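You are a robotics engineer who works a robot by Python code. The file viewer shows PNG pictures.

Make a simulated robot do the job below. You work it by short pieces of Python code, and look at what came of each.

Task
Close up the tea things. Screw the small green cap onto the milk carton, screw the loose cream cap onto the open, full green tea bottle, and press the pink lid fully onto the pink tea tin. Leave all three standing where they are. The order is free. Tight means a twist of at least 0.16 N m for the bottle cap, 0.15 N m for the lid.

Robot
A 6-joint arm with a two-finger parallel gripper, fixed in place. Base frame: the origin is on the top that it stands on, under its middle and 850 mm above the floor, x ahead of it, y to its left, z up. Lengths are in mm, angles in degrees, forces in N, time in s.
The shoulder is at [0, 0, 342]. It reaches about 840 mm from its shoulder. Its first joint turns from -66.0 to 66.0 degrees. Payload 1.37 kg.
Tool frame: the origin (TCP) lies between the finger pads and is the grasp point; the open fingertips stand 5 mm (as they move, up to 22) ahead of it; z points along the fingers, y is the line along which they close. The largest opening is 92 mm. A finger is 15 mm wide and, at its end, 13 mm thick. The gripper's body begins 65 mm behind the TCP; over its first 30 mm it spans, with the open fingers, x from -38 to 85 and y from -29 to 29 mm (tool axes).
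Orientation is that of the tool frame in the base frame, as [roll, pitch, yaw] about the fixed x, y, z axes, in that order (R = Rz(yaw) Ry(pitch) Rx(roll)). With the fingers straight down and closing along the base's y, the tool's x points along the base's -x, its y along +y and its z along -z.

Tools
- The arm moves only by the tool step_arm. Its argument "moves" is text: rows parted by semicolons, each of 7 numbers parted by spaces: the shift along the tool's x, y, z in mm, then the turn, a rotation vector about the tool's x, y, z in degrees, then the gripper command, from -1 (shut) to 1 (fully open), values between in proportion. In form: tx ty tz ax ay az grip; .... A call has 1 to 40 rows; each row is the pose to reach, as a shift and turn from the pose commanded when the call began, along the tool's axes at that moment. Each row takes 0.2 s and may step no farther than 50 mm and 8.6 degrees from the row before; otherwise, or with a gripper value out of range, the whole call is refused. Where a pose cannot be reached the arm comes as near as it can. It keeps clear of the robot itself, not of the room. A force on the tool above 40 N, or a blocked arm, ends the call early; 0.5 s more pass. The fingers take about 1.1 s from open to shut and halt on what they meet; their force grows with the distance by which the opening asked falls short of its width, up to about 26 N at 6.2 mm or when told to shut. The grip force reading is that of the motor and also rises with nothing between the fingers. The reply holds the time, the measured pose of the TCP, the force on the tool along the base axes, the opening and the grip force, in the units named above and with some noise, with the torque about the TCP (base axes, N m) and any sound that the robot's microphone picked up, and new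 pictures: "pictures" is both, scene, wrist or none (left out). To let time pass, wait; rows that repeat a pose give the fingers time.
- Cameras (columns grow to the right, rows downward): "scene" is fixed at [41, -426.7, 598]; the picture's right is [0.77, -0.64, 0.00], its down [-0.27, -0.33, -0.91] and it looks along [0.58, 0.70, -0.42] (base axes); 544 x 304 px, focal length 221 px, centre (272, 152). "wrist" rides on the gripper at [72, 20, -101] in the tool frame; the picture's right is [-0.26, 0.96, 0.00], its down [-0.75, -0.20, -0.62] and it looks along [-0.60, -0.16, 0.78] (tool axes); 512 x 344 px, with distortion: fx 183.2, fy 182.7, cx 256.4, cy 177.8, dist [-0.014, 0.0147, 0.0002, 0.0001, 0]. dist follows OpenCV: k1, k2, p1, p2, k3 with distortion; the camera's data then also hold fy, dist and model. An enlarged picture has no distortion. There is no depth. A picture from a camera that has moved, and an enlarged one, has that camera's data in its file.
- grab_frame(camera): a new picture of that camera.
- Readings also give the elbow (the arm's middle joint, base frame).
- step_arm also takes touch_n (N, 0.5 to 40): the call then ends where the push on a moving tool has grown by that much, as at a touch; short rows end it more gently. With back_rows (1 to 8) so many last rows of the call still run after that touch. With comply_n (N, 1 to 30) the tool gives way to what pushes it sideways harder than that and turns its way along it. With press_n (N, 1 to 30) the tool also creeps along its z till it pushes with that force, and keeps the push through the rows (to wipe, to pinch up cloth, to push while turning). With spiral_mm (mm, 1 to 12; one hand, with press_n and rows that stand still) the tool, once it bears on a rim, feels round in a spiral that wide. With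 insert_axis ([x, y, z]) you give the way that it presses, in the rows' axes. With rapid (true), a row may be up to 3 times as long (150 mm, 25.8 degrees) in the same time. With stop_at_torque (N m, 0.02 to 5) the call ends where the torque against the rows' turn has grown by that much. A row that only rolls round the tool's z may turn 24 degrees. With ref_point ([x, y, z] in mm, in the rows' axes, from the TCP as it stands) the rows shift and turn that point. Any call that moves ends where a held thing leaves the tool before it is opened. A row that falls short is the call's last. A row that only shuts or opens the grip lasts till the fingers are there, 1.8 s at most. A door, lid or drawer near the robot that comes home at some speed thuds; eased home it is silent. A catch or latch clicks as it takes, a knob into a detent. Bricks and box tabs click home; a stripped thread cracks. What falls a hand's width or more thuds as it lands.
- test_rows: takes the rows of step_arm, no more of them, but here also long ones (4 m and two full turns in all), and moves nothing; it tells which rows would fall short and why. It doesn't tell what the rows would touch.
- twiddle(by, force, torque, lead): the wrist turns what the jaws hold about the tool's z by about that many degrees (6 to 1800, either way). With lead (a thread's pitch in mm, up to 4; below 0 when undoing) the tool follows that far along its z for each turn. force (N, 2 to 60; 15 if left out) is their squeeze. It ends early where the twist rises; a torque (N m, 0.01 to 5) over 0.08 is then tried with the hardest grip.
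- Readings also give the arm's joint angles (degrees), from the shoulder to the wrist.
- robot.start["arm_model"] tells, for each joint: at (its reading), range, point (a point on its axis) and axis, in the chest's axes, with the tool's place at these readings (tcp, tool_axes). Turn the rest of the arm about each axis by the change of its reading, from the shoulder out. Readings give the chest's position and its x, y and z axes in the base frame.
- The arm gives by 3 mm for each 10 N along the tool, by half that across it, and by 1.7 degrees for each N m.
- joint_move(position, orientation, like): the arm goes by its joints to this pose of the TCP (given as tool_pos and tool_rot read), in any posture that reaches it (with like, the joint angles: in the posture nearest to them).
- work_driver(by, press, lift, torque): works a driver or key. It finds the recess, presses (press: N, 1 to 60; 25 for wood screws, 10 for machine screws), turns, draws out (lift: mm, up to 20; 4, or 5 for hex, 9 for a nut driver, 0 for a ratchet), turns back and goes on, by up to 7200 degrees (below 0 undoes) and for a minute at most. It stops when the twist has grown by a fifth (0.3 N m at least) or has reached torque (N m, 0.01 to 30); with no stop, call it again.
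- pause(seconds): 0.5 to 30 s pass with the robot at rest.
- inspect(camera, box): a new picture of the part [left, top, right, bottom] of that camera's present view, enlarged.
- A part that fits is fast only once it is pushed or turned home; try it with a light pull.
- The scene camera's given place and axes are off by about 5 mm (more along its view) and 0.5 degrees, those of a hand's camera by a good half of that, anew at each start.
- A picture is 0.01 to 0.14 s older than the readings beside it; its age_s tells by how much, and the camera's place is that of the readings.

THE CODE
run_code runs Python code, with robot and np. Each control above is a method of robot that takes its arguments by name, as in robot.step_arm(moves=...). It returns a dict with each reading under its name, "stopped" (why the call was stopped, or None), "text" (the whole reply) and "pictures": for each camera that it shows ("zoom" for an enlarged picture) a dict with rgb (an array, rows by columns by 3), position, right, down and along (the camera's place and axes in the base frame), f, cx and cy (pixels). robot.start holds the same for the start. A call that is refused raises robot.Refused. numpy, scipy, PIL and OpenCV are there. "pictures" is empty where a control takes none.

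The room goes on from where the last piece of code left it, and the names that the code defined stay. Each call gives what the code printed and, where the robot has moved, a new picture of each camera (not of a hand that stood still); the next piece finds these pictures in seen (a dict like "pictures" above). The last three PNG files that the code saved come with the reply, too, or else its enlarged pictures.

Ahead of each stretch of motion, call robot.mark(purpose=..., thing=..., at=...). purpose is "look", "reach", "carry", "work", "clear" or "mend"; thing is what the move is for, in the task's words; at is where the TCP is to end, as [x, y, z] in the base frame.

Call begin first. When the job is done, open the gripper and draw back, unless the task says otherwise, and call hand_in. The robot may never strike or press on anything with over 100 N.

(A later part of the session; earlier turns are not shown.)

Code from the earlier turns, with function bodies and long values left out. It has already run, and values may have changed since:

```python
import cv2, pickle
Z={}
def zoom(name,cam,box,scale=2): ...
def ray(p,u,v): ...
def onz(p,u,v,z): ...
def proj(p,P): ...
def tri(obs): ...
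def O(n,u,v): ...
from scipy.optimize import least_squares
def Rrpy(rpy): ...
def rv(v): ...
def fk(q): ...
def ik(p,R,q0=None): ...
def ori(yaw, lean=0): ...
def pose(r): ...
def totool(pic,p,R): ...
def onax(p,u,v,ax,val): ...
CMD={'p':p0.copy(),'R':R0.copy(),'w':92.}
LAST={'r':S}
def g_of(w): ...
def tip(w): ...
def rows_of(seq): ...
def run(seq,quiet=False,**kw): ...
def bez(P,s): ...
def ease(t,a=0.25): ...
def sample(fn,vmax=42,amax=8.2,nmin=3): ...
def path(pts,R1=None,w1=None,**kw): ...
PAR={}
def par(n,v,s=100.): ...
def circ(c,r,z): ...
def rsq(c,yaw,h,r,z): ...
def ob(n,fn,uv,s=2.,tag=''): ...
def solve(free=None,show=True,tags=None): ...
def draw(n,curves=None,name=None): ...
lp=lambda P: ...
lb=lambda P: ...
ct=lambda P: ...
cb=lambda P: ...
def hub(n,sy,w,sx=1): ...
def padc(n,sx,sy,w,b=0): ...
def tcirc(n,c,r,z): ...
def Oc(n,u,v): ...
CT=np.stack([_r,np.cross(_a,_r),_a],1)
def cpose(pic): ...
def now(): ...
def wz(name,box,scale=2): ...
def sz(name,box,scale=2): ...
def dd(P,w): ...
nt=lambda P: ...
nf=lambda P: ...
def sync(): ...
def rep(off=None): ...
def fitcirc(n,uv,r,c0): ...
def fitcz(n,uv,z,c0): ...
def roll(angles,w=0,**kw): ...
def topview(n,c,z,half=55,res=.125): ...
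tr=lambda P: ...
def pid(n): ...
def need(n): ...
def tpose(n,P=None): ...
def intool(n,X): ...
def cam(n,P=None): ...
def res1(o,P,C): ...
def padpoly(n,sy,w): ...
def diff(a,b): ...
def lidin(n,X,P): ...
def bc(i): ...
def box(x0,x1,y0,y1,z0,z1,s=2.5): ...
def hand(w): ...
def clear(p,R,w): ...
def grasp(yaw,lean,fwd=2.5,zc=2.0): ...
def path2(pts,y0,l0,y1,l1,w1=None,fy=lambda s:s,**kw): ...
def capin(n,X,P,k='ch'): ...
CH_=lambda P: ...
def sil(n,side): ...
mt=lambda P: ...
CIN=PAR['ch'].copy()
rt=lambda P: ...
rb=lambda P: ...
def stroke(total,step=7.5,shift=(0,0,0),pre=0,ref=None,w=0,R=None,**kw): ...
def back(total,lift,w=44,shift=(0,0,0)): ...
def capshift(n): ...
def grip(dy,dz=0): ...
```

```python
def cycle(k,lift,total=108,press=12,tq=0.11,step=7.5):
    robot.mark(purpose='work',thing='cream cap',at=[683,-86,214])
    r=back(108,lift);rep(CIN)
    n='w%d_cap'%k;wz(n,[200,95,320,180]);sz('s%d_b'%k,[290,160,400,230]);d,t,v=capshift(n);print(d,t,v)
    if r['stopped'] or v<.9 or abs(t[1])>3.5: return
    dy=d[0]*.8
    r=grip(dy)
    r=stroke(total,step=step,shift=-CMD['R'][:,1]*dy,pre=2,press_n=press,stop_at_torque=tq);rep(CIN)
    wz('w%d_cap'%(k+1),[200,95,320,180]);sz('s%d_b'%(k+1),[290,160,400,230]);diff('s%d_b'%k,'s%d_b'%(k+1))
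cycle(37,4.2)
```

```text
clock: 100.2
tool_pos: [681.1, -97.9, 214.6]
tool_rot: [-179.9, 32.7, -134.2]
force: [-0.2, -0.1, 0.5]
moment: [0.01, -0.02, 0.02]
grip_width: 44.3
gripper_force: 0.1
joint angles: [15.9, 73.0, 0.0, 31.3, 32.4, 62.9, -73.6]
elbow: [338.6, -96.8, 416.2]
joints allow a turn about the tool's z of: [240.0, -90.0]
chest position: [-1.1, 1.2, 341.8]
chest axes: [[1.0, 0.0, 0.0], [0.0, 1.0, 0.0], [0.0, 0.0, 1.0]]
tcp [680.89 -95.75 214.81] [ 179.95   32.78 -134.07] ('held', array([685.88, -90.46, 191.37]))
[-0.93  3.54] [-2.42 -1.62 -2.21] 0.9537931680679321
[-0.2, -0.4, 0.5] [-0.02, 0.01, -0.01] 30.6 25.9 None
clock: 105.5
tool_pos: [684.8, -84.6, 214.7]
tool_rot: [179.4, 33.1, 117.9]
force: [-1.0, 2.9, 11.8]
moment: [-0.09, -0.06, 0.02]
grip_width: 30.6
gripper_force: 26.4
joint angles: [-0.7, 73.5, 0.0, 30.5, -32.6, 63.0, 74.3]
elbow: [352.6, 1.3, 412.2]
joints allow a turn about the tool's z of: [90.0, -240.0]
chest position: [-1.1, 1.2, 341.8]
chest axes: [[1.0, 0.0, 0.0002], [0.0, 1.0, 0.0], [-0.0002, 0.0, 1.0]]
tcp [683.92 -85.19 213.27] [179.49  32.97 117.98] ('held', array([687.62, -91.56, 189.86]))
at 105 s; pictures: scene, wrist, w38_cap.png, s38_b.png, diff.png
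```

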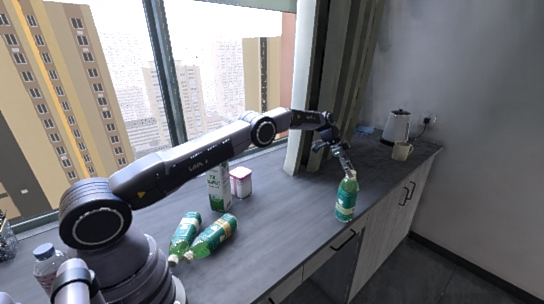

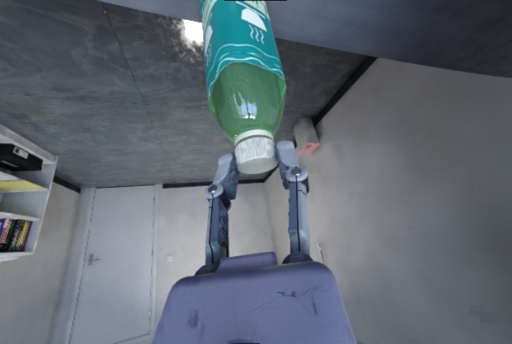

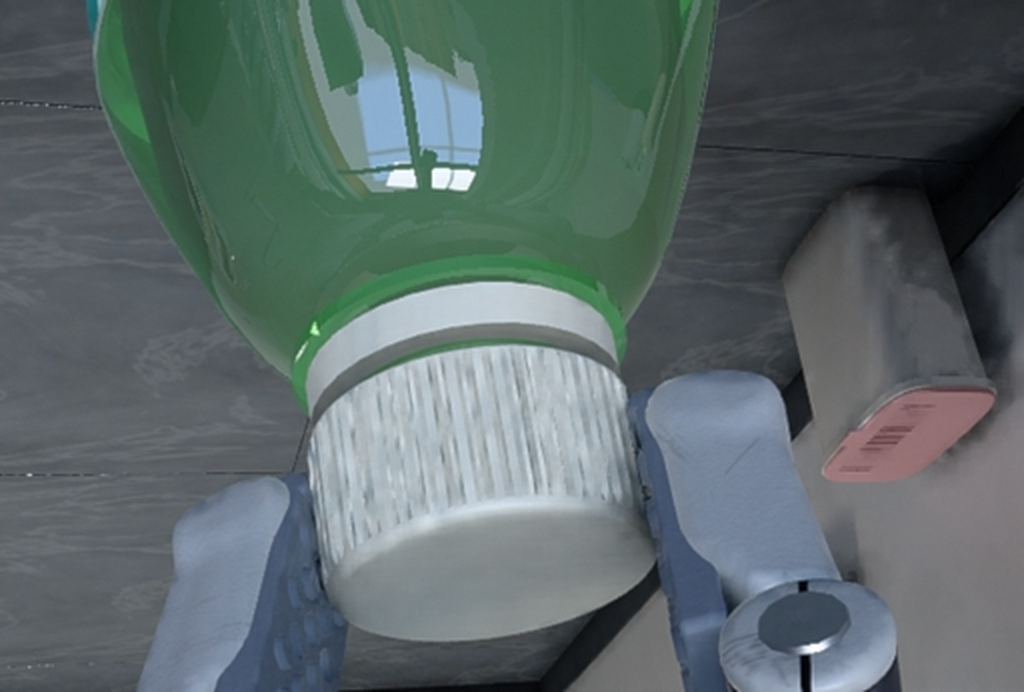

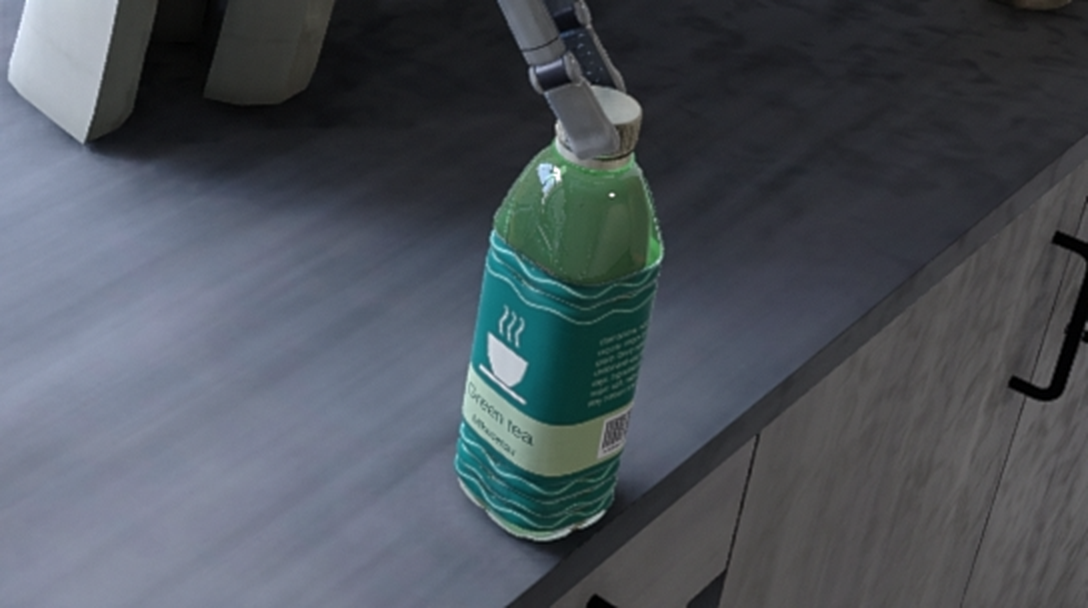

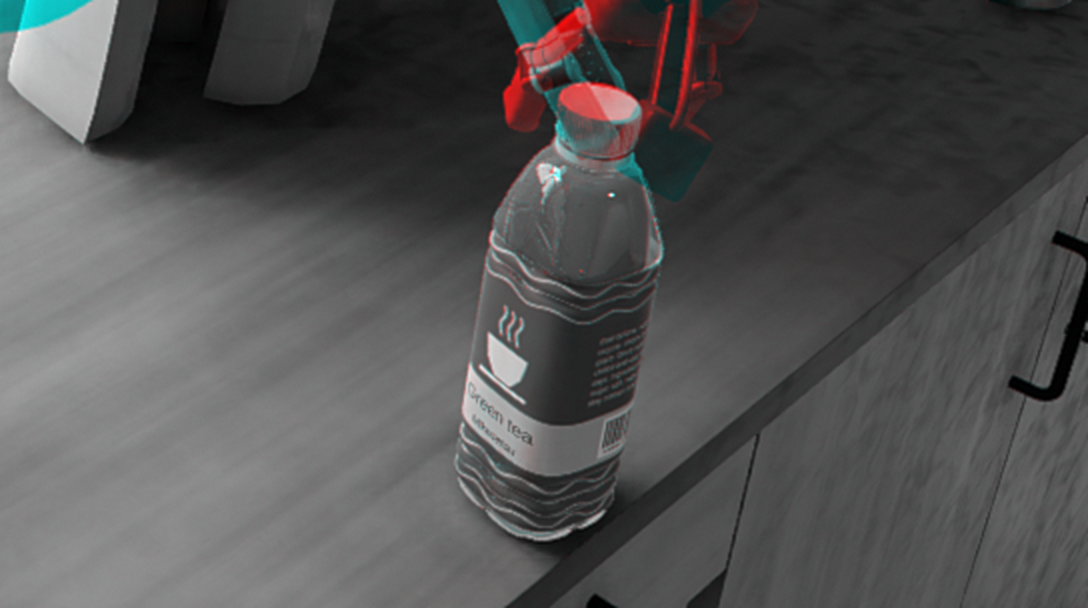

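```python
cycle(39,6.5,press=13,tq=0.11,step=6.5)
```

```text
clock: 109.3
tool_pos: [681.1, -97.3, 211.5]
tool_rot: [-180.0, 32.7, -134.1]
force: [-0.2, 0.7, 0.6]
moment: [0.01, 0.01, 0.0]
grip_width: 43.8
gripper_force: 0.0
joint angles: [15.9, 73.4, 0.0, 30.9, 32.3, 62.9, -73.5]
elbow: [339.0, -97.3, 417.2]
joints allow a turn about the tool's z of: [240.0, -90.0]
chest position: [-1.1, 1.2, 341.8]
chest axes: [[1.0, 0.0, 0.0], [0.0, 1.0, 0.0], [0.0, 0.0, 1.0]]
tcp [681.01 -96.76 212.14] [-179.93   32.73 -134.07] ('held', array([686.02, -91.51, 188.7 ]))
[-0.56  5.59] [-4.06 -1.69 -3.5 ] 0.8947765231132507
at 109 s; pictures: scene, wrist, w39_cap.png, s39_b.png
```

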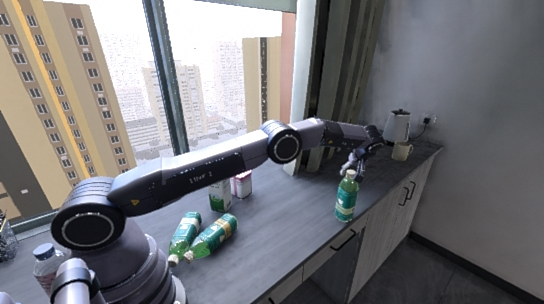

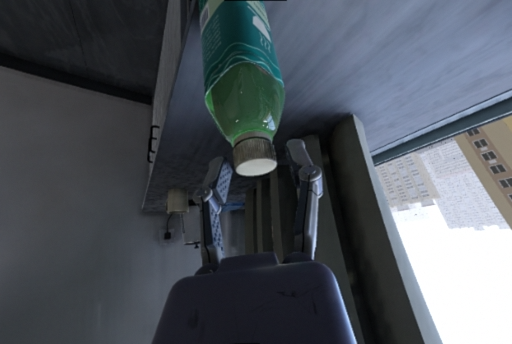

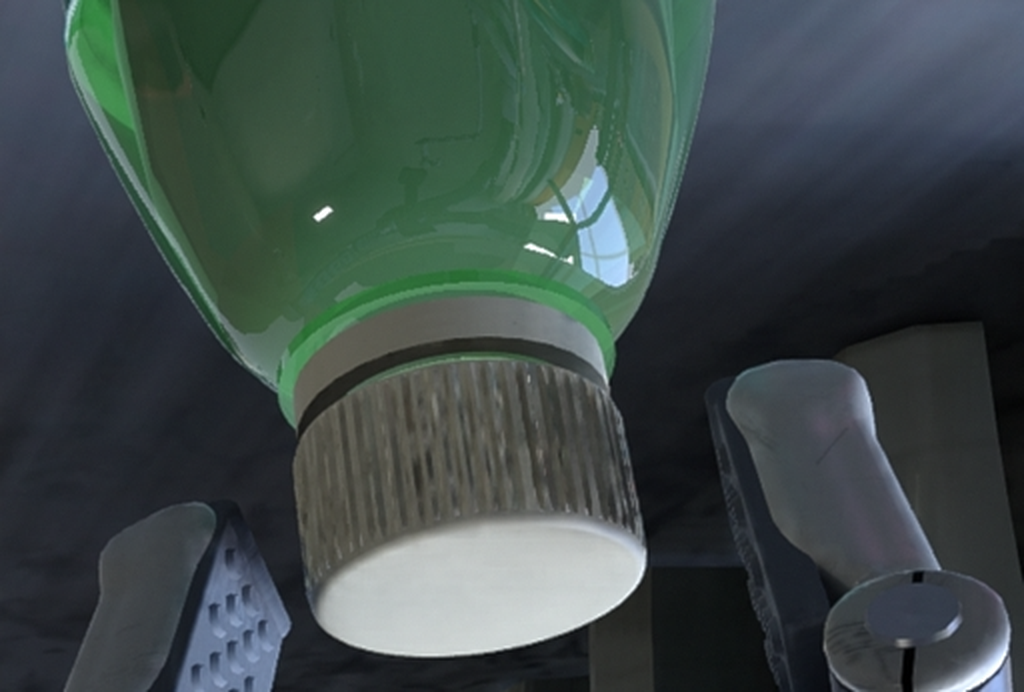

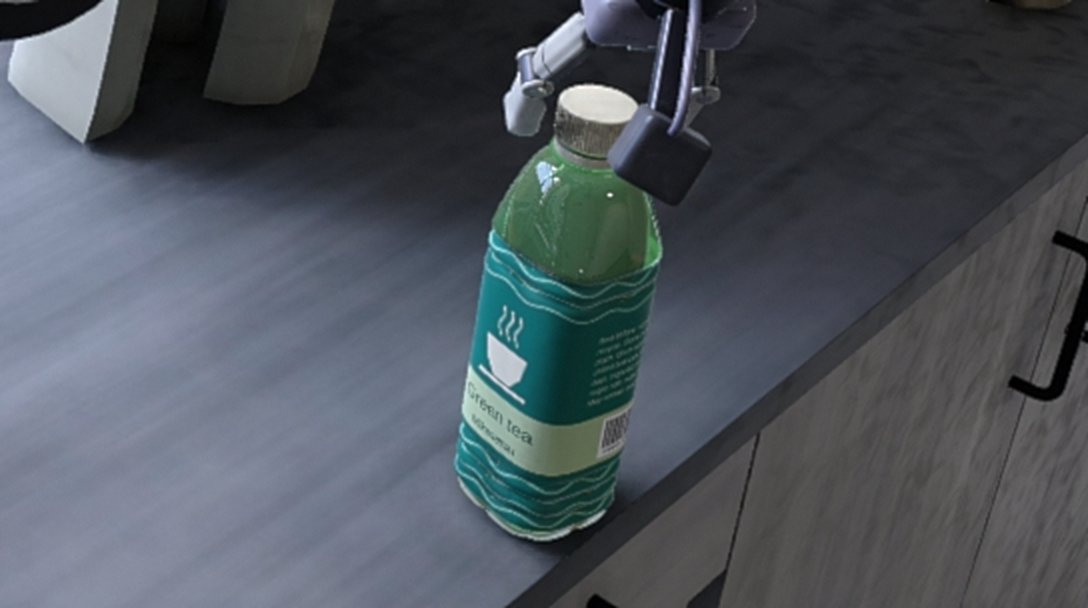

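```python
r=grip(-1.0,2.0)
r=stroke(108,step=6.5,shift=CMD['R'][:,1]*.6,pre=2,press_n=13,stop_at_torque=0.11);rep(CIN)
wz('w40_cap',[200,95,320,180]);sz('s40_b',[290,160,400,230]);diff('s39_b','s40_b')
```

```text
[0.5, -0.5, 0.6] [-0.03, 0.0, 0.0] 30.3 25.7 None
clock: 115.2
tool_pos: [684.2, -85.0, 212.9]
tool_rot: [179.6, 33.3, 117.9]
force: [-0.5, 2.1, 13.8]
moment: [-0.15, 0.01, 0.05]
grip_width: 30.3
gripper_force: 25.7
joint angles: [-0.7, 73.6, 0.0, 30.4, -32.9, 63.0, 74.6]
elbow: [352.9, 3.1, 416.4]
joints allow a turn about the tool's z of: [90.0, -240.0]
chest position: [-1.1, 1.2, 341.8]
chest axes: [[1.0, 0.0, 0.0002], [0.0, 1.0, 0.0], [-0.0002, 0.0, 1.0]]
tcp [684.65 -85.02 213.28] [179.39  33.24 117.96] ('held', array([688.43, -91.47, 189.91]))
at 115 s; pictures: scene, wrist, w40_cap.png, s40_b.png, diff.png
```

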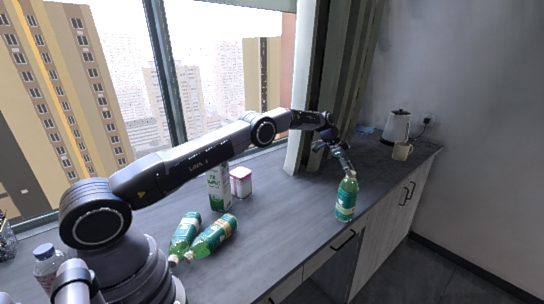

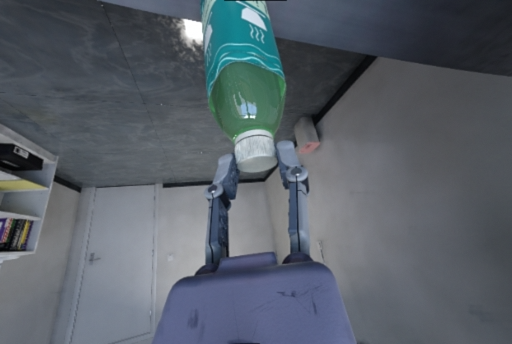

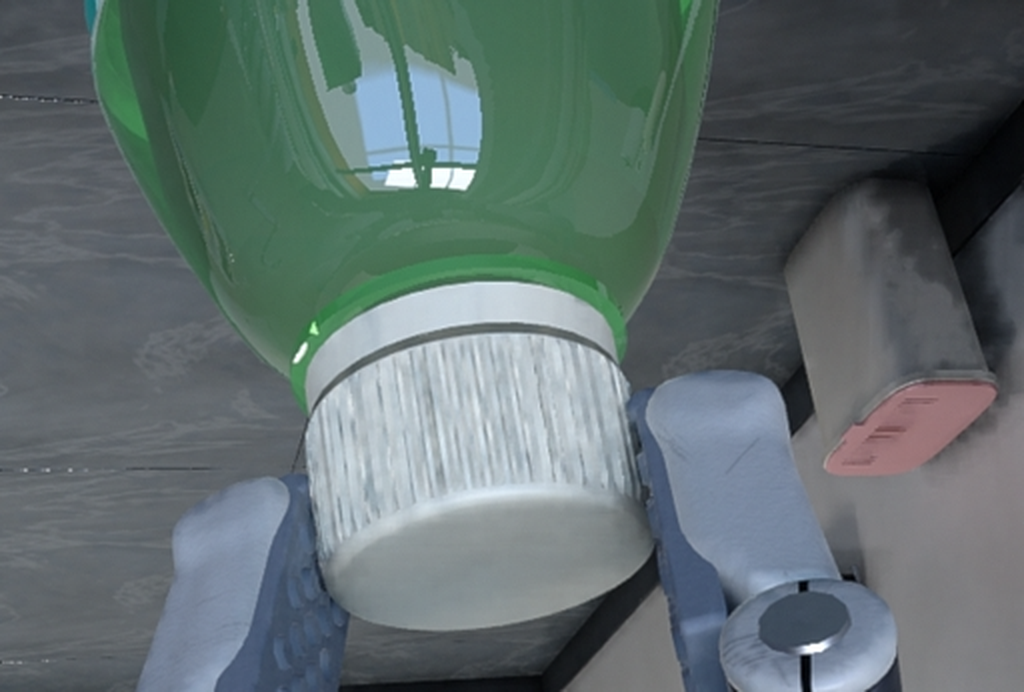

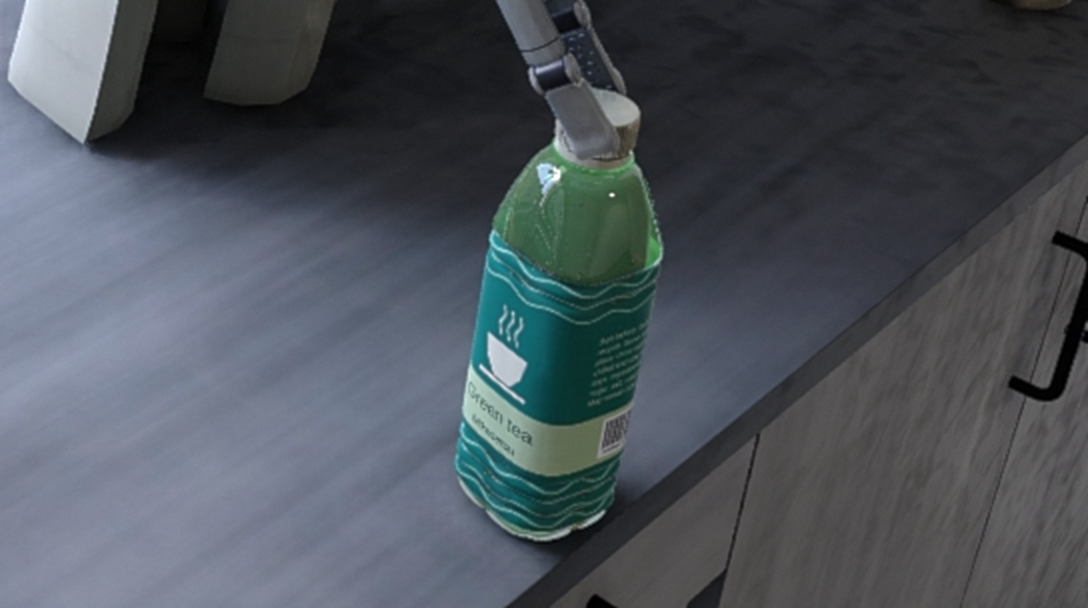

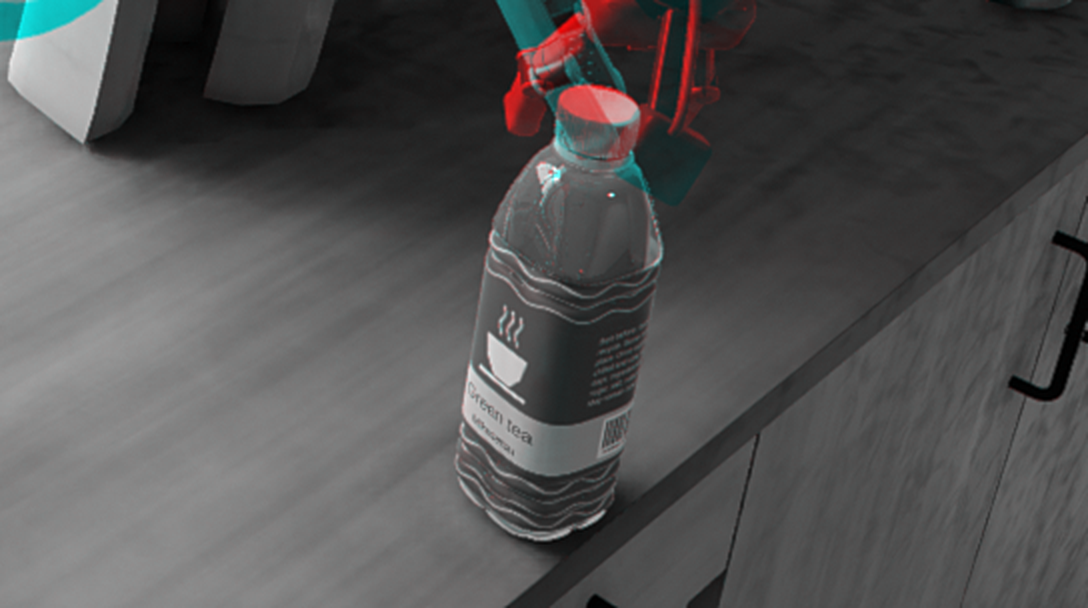

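```python
robot.mark(purpose='work',thing='cream cap',at=[680,-92,212])
r=back(108,8.0);rep(CIN)
wz('w41_cap',[200,95,320,180]);sz('s41_b',[290,160,400,230]);diff('w32_cap','w41_cap');print(capshift('w41_cap'))
```

```text
clock: 119.1
tool_pos: [682.2, -98.6, 212.5]
tool_rot: [-179.8, 32.7, -134.1]
force: [-1.1, 0.3, -0.1]
moment: [-0.01, 0.0, 0.0]
grip_width: 43.7
gripper_force: 0.1
joint angles: [15.9, 73.2, 0.0, 31.1, 32.3, 62.7, -73.6]
elbow: [339.5, -96.5, 415.1]
joints allow a turn about the tool's z of: [240.0, -100.0]
chest position: [-1.1, 1.2, 341.8]
chest axes: [[1.0, 0.0, 0.0], [0.0, 1.0, 0.0], [0.0, 0.0, 1.0]]
tcp [681.02 -97.51 213.69] [-179.79   32.78 -134.01] ('held', array([686.09, -92.29, 190.26]))
(array([-0.56,  4.47]), array([-3.22, -1.46, -2.8 ]), 0.873560905456543)
at 119 s; pictures: scene, wrist, w41_cap.png, s41_b.png, diff.png
```

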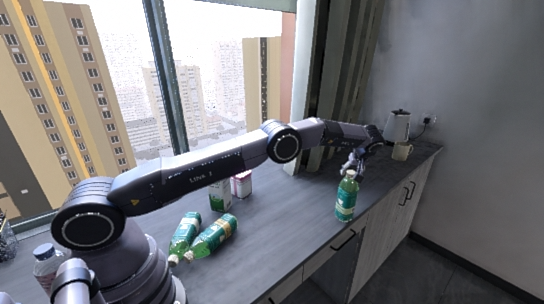

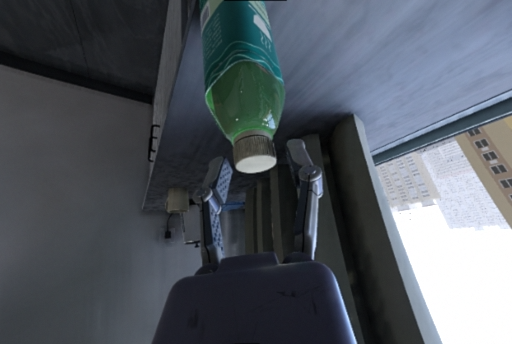

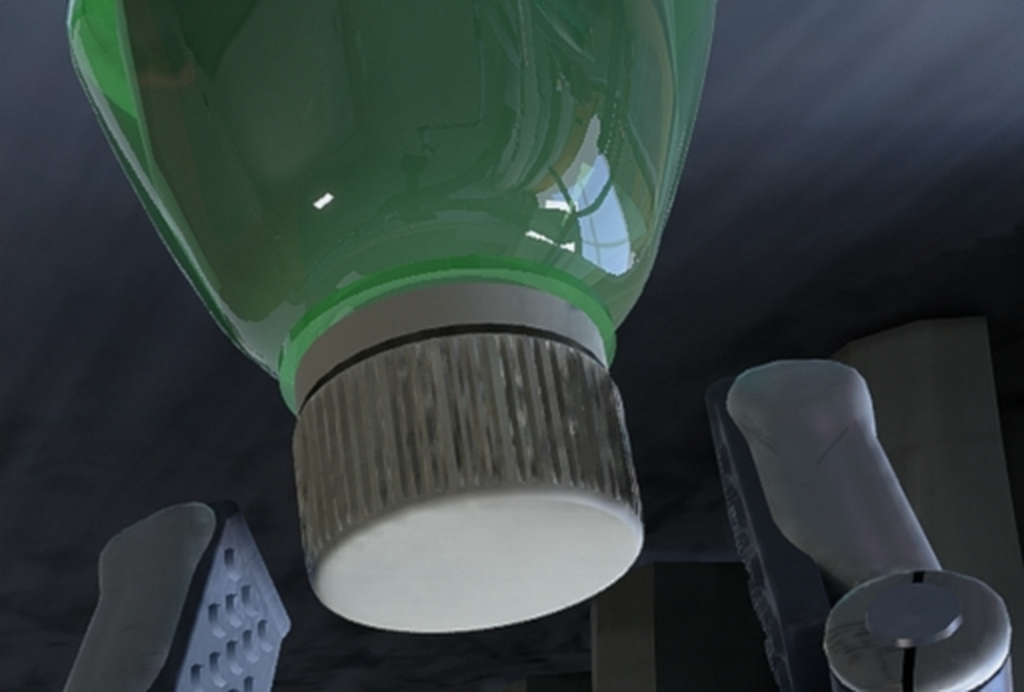

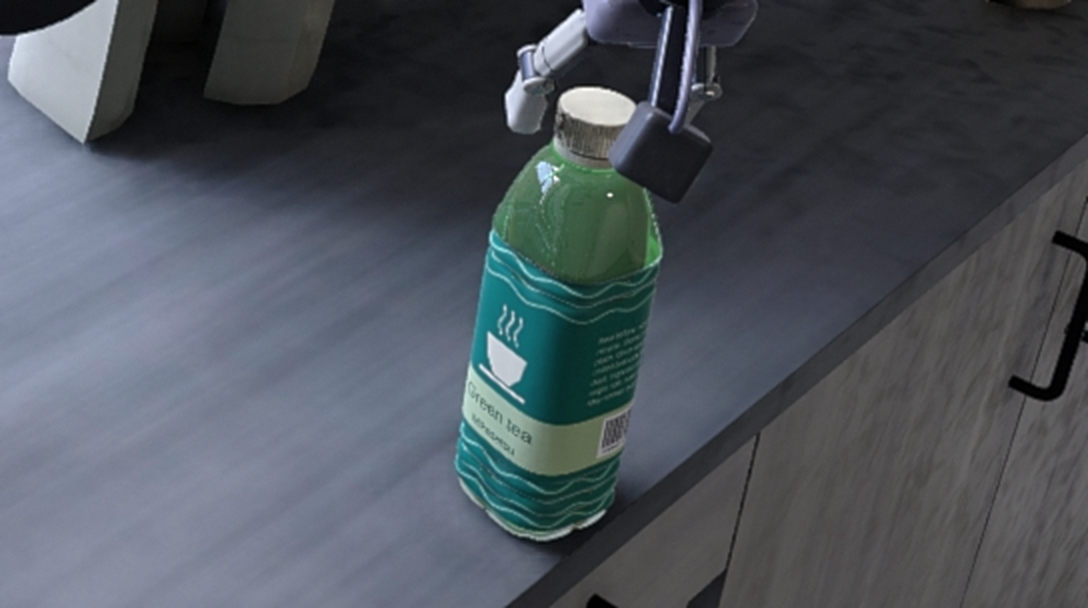

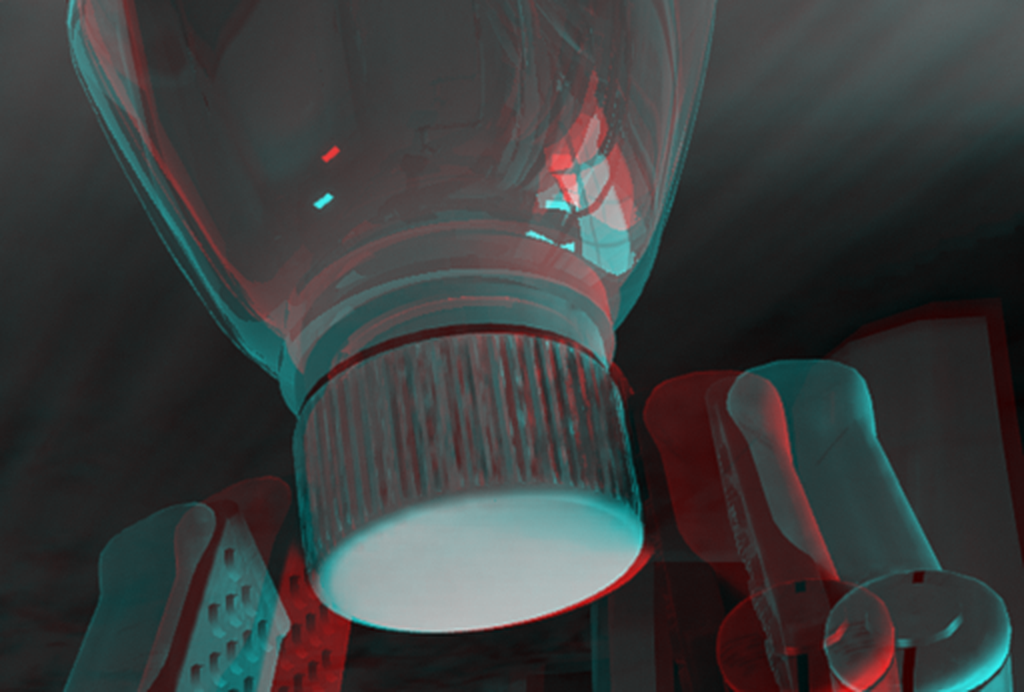

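```python
r=grip(-0.9,0)
r=stroke(100,step=4.5,shift=CMD['R'][:,1]*.5,pre=3,press_n=16,stop_at_torque=0.12);rep(CIN)
wz('w42_cap',[200,95,320,180]);sz('s42_b',[290,160,400,230]);diff('s41_b','s42_b')
```

```text
[-0.7, -1.1, 1.1] [-0.01, -0.03, 0.02] 30.6 25.5 None
clock: 122.9
tool_pos: [683.1, -97.9, 212.9]
tool_rot: [179.8, 33.5, -143.0]
force: [-0.3, 0.1, 1.3]
moment: [0.05, 0.06, -0.03]
grip_width: 30.6
gripper_force: 25.8
joint angles: [15.2, 68.6, 0.0, 42.0, 33.5, 52.6, -69.0]
elbow: [334.3, -90.0, 441.1]
joints allow a turn about the tool's z of: [240.0, -100.0]
chest position: [-1.1, 1.2, 341.8]
chest axes: [[1.0, 0.0, 0.0], [0.0, 1.0, 0.0], [0.0, 0.0, 1.0]]
stopped in row 7: the torque grew by the amount asked; the commanded pose is now the measured one
tcp [682.2  -96.44 213.11] [ 179.77   33.5  -143.01] ('held', array([688.15, -91.75, 189.77]))
at 123 s; pictures: scene, wrist, w42_cap.png, s42_b.png, diff.png
```

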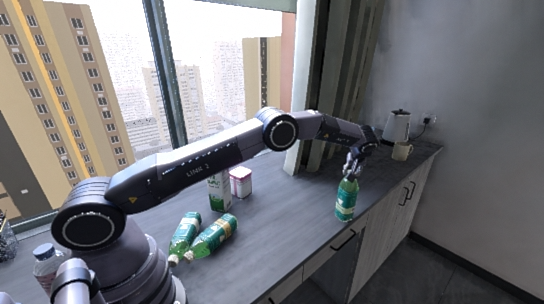

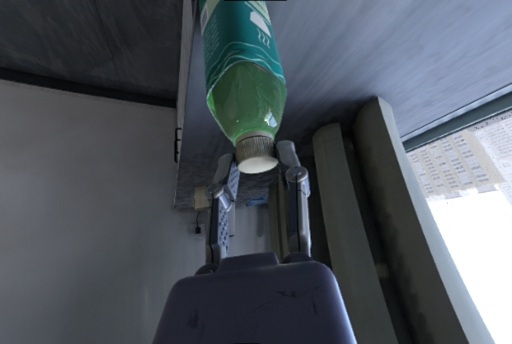

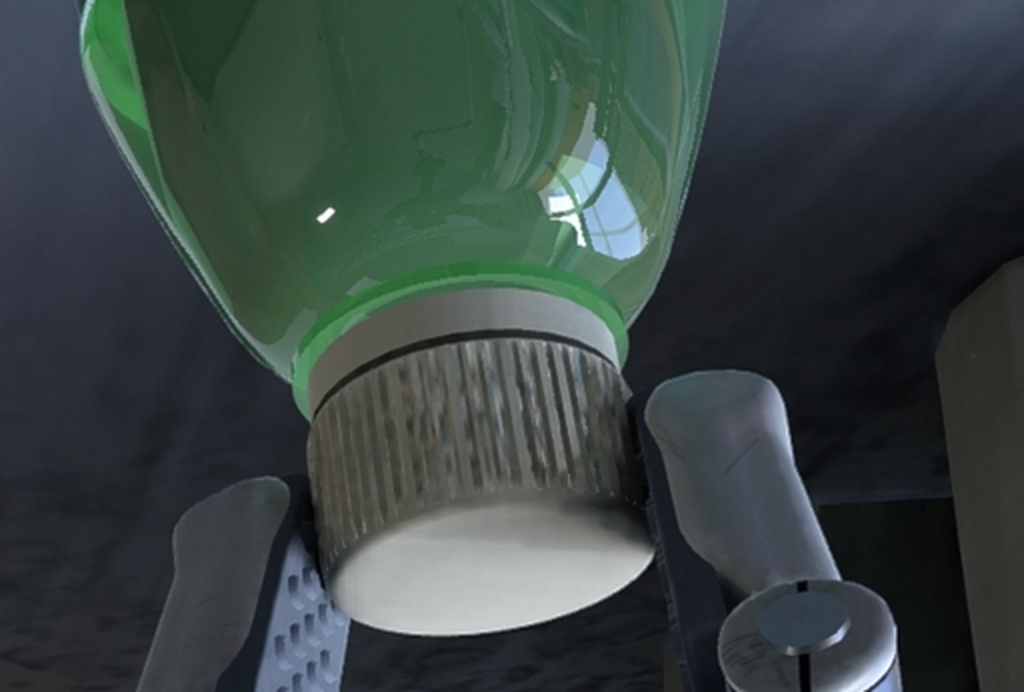

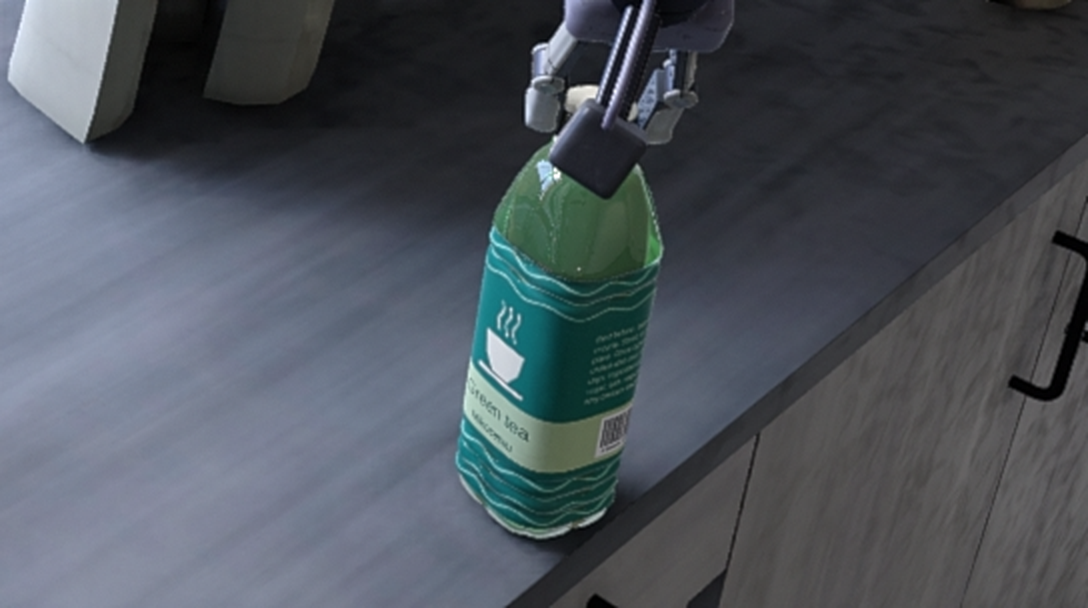

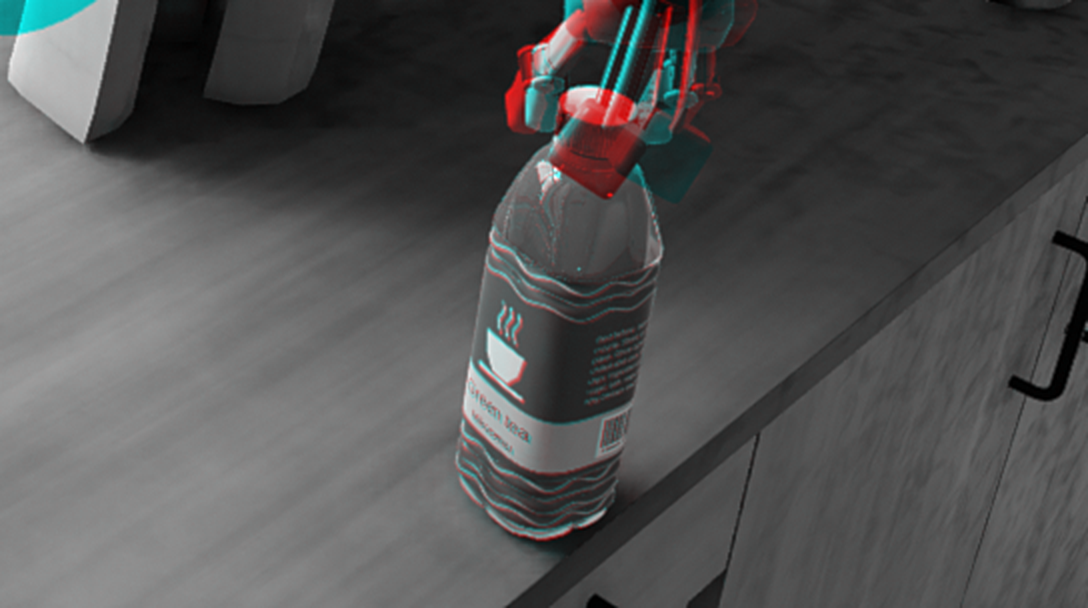

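```python
BOX=[290,160,400,230]
def label_pts():
    X=rsq([0,0],0,*PAR['bs'],0);s=np.r_[0,np.cumsum(np.linalg.norm(np.diff(X,axis=0),axis=1))];t=np.arange(0,s[-1],.7)
    P=np.stack([np.interp(t,s,X[:,i]) for i in range(2)],1);T=np.gradient(P,axis=0);Nn=np.stack([T[:,1],-T[:,0]],1);Nn/=np.linalg.norm(Nn,axis=1)[:,None]
    zz=np.arange(10,142,.8)
    return np.array([[*p,z] for p in P for z in zz]),np.array([[*n,0] for n in Nn for z in zz])
LP_,LN_=label_pts()
from scipy.ndimage import map_coordinates
def bworld(x): return rv([x[3],x[4],0])@rv([0,0,x[2]]),np.array([x[0],x[1],25*np.radians(np.sqrt(x[3]**2+x[4]**2+1e-4))])
def track(n0,x0,n1,x1=None):
    x1=np.array(x0 if x1 is None else x1,float);R,t=bworld(x0);W=LP_@R.T+t;v=cam(n0)['position']-W;v[:,2]=0;v/=np.linalg.norm(v,axis=1)[:,None]
    m=(((LN_@R.T)*v).sum(1)>.4)&(((LN_@bworld(x1)[0].T)*v).sum(1)>.4)
    for sg in(3,1.5,.8):
        def prep(n):
            g=cv2.cvtColor(Z[n]['rgb'],cv2.COLOR_RGB2GRAY).astype(float);return cv2.GaussianBlur(g,(0,0),sg)-cv2.GaussianBlur(g,(0,0),sg*3)
        A,B=prep(n0),prep(n1)
        def smp(I,n,x):
            R,t=bworld(x);q=proj(cam(n),LP_[m]@R.T+t)-.5;return map_coordinates(I,[q[:,1],q[:,0]],order=1)
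        a=smp(A,n0,x0);xb=x1.copy()
        s=least_squares(lambda d:smp(B,n1,xb+d-1)-a,np.ones(5),diff_step=1e-2,loss='soft_l1',f_scale=4);x1=xb+s.x-1
    return x1,np.std(s.fun)
X0=np.array([*PAR['b'],0,0]);x=X0
for n in('s32_b','s33_b','s34_b','s35_b','s36_b','s37_b','s38_b','s39_b','s40_b','s41_b','s42_b'):
    x,e=track('s27',X0,n,x);print(n,x,round(e,2))
    if n=='s41_b': X41=x.copy()
X41[3:]=0;print(track('s41_b',X41,'s42_b'))
```

```text
s32_b [686.39 -93.1   -8.72   0.01   0.11] 2.62
s33_b [686.35 -93.    -9.04  -0.05   0.17] 2.2
s34_b [687.04 -92.54 -11.33  -0.02  -0.1 ] 2.78
s35_b [687.12 -92.46 -11.32  -0.02   0.05] 2.68
s36_b [687.79 -92.38 -12.77  -0.04  -0.36] 3.02
s37_b [687.72 -92.27 -12.6   -0.04   0.05] 2.81
s38_b [687.93 -92.24 -12.81   0.18   0.12] 2.8
s39_b [687.85 -92.28 -12.81  -0.05   0.04] 2.82
s40_b [688.11 -92.24 -13.2    0.07   0.04] 2.83
s41_b [688.11 -92.31 -13.35  -0.06   0.04] 2.97
s42_b [689.28 -91.86 -15.87  -0.1    0.05] 3.53
(array([689.27, -91.9 , -15.9 ,  -0.05,   0.02]), np.float64(2.246863142724459))
at 123 s; pictures: none, as the robot has not moved
```

```python
def cop(r):
    f=np.array(r.get('mean force') or r['force']);f2=np.array(r['force']);M=np.array(r['moment']);F=f2[2];N=F+5.3;a=(CMD['R']@CIN)/1000;h=.212
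    for g in(f,f2): print('cop mm',1000*np.array([(-M[1]-a[0]*F-h*g[0])/N,(M[0]-a[1]*F-h*g[1])/N]),'twist',round(M[2]-(a[0]*g[1]-a[1]*g[0]),3))
XB=np.array([689.28,-91.86,-15.87,0,0])
r=stroke(0,pre=5,press_n=26);rep(CIN);cop(r)
wz('w43_cap',[200,95,320,180]);sz('s43_b',BOX);diff('w42_cap','w43_cap');print(track('s42_b',XB,'s43_b'))
```

```text
clock: 124.2
tool_pos: [685.6, -98.3, 211.7]
tool_rot: [-179.7, 34.6, -142.6]
force: [-4.3, 1.9, 26.7]
mean force: [-2.98, 1.08, 18.76]
moment: [0.29, -0.02, 0.06]
grip_width: 30.6
gripper_force: 25.7
joint angles: [15.4, 68.6, 0.0, 42.5, 34.9, 51.6, -70.6]
elbow: [332.5, -89.1, 444.9]
joints allow a turn about the tool's z of: [240.0, -100.0]
chest position: [-1.2, 1.2, 341.8]
chest axes: [[1.0, 0.0, 0.0005], [0.0, 1.0, -0.0001], [-0.0005, 0.0001, 1.0]]
tcp [685.89 -97.65 212.71] [-179.73   34.61 -142.65] ('held', array([692.29, -92.81, 189.52]))
cop mm [15.41 -2.01] twist 0.04
cop mm [24.15 -7.44] twist 0.029
(array([689.15, -91.95, -15.83,   0.3 ,   0.58]), np.float64(2.2282442669108735))
at 124 s; pictures: scene, wrist, w43_cap.png, s43_b.png, diff.png
```

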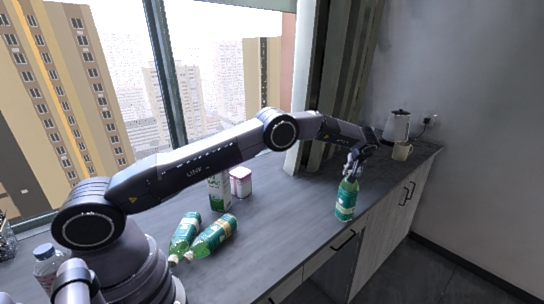

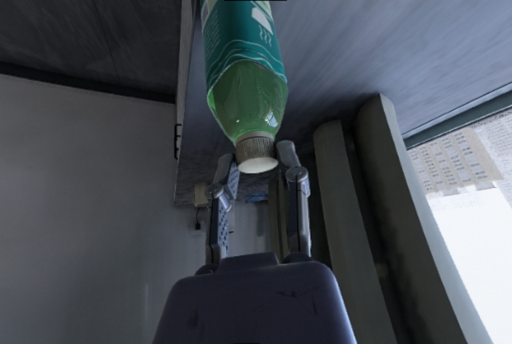

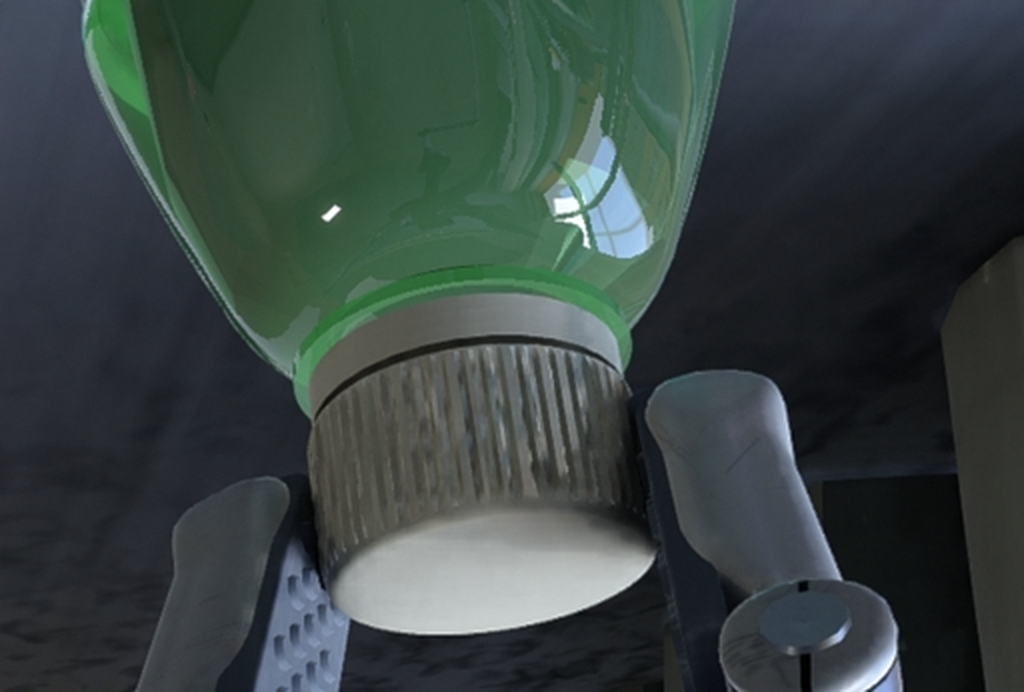

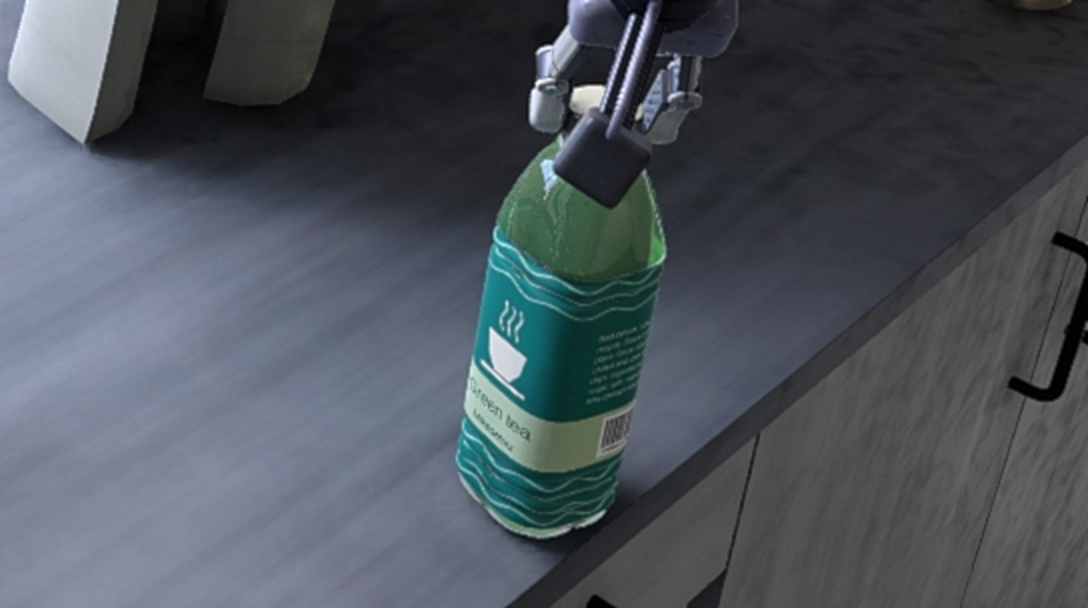

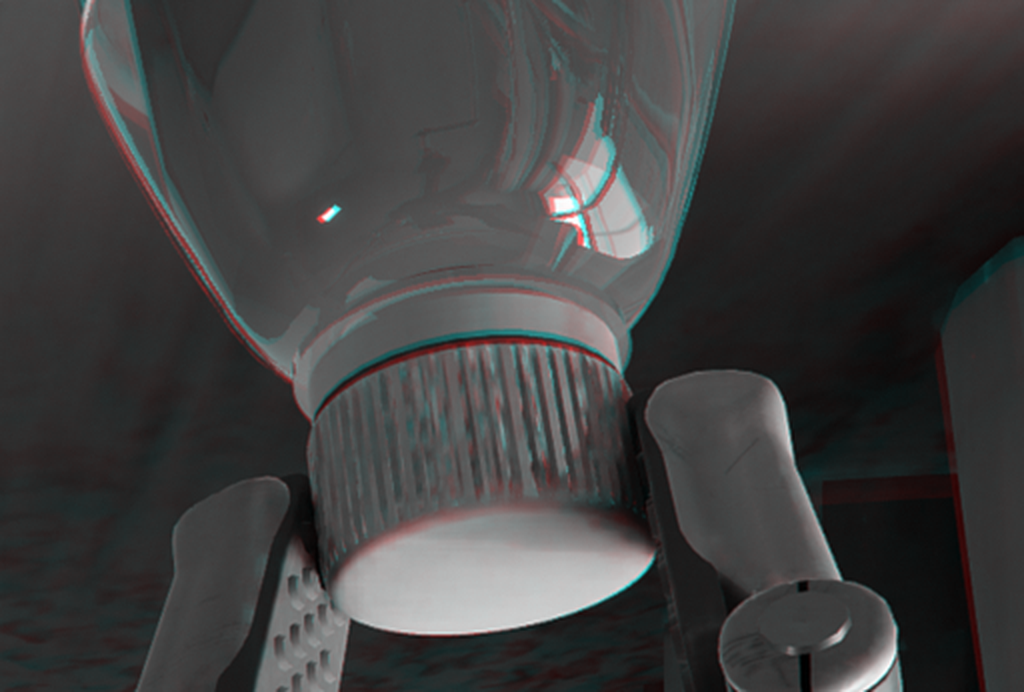

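```python
def nudge(shift,F=26,n=3):
    R=CMD['R'];dn=R.T@np.array([0,0,-1.]);sh=R.T@np.array(shift,float)
    r=robot.step_arm(moves='; '.join('%.3f %.3f %.3f 0 0 0 -1'%tuple(sh*s) for s in [.5]+[1]*n),press_n=F,insert_axis=[float(x) for x in dn]);print(r['text']);return r
r=nudge([-3.1,1.4,0]);rep(CIN);cop(r)
wz('w44_cap',[200,95,320,180]);sz('s44_b',BOX);print(track('s42_b',XB,'s44_b'))
```

```text
clock: 125.2
tool_pos: [680.8, -97.9, 212.3]
tool_rot: [-179.2, 34.8, -142.4]
force: [-1.4, 1.3, 24.9]
mean force: [-0.71, 1.24, 24.95]
moment: [0.23, -0.2, -0.01]
grip_width: 30.6
gripper_force: 25.8
joint angles: [15.4, 67.6, 0.0, 44.8, 35.6, 50.1, -71.7]
elbow: [329.3, -85.9, 451.9]
joints allow a turn about the tool's z of: [240.0, -100.0]
chest position: [-1.2, 1.2, 341.8]
chest axes: [[1.0, 0.0, 0.0004], [0.0, 1.0, -0.0001], [-0.0004, 0.0001, 1.0]]
tcp [682.95 -96.8  212.88] [-179.17   34.81 -142.49] ('held', array([689.54, -92.07, 189.72]))
cop mm [ 6.7  -4.96] twist -0.021
cop mm [11.55 -5.38] twist -0.024
(array([689.3 , -91.94, -15.91,   0.03,   0.02]), np.float64(1.6992314627798548))
at 125 s; pictures: scene, wrist, w44_cap.png, s44_b.png
```

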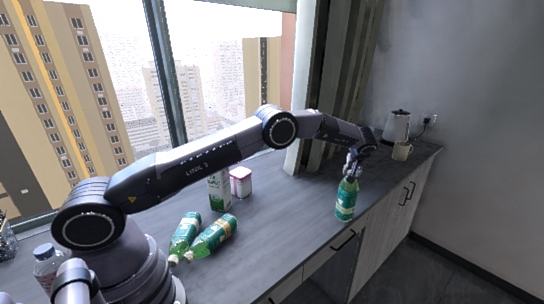

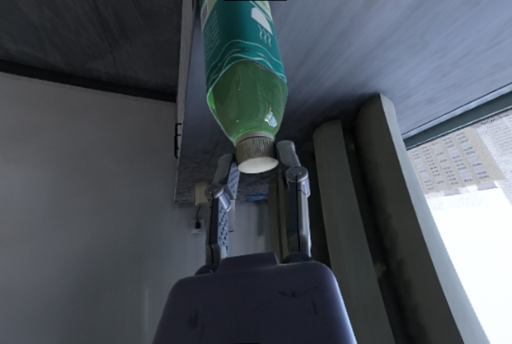

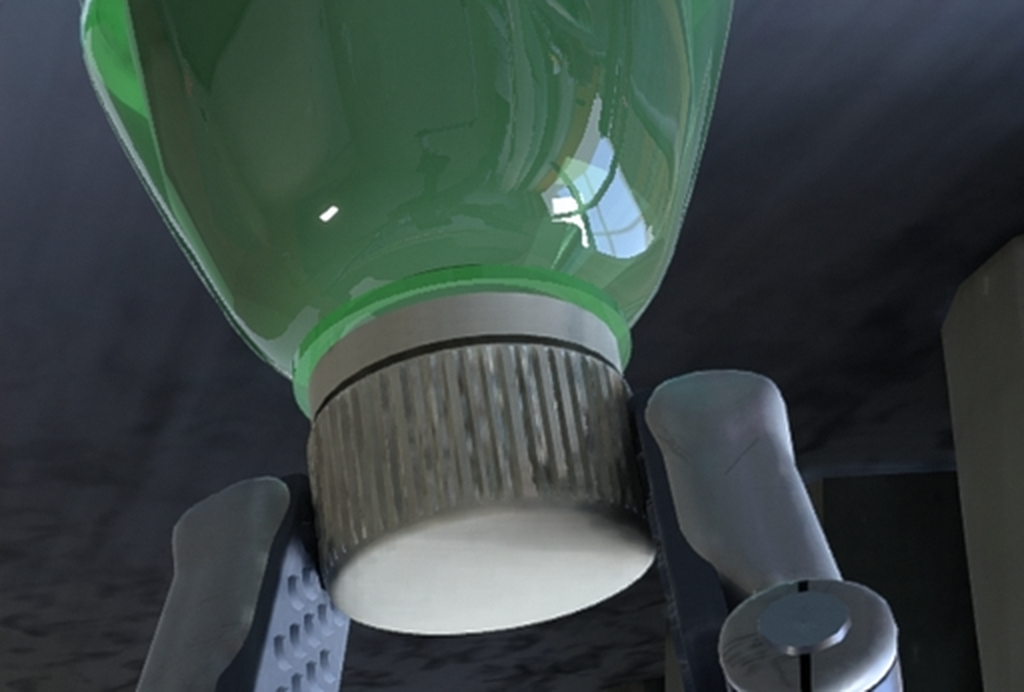

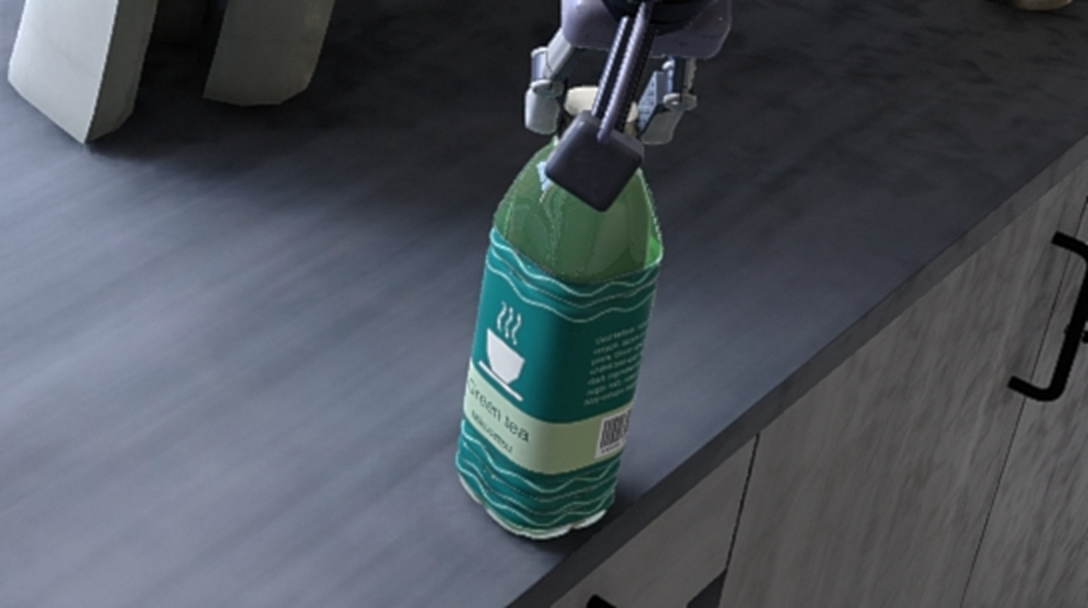

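```python
r=stroke(5,step=1.2,shift=(-.3,.2,0),press_n=26,stop_at_torque=0.36);rep(CIN);cop(r)
wz('w45_cap',[200,95,320,180]);sz('s45_b',BOX);print(track('s42_b',XB,'s45_b',XB+[0,0,-2,0,0]));diff('w44_cap','w45_cap')
```

```text
clock: 126.5
tool_pos: [680.3, -97.5, 212.2]
tool_rot: [-179.2, 35.2, -147.0]
force: [-0.4, 1.6, 27.0]
moment: [0.21, -0.15, 0.17]
grip_width: 30.6
gripper_force: 26.3
joint angles: [14.9, 65.7, 0.0, 49.3, 36.1, 45.3, -69.1]
elbow: [328.1, -86.6, 462.9]
joints allow a turn about the tool's z of: [240.0, -100.0]
chest position: [-1.2, 1.2, 341.8]
chest axes: [[1.0, 0.0, 0.0005], [0.0, 1.0, -0.0001], [-0.0005, 0.0001, 1.0]]
tcp [682.22 -96.78 212.29] [-179.35   35.13 -146.95] ('held', array([689.23, -92.46, 189.17]))
cop mm [ 1.98 -7.47] twist 0.158
cop mm [ 1.98 -7.47] twist 0.158
(array([689.25, -92.01, -16.  ,   0.05,  -0.03]), np.float64(1.7832690126914295))
at 126 s; pictures: scene, wrist, w45_cap.png, s45_b.png, diff.png
```

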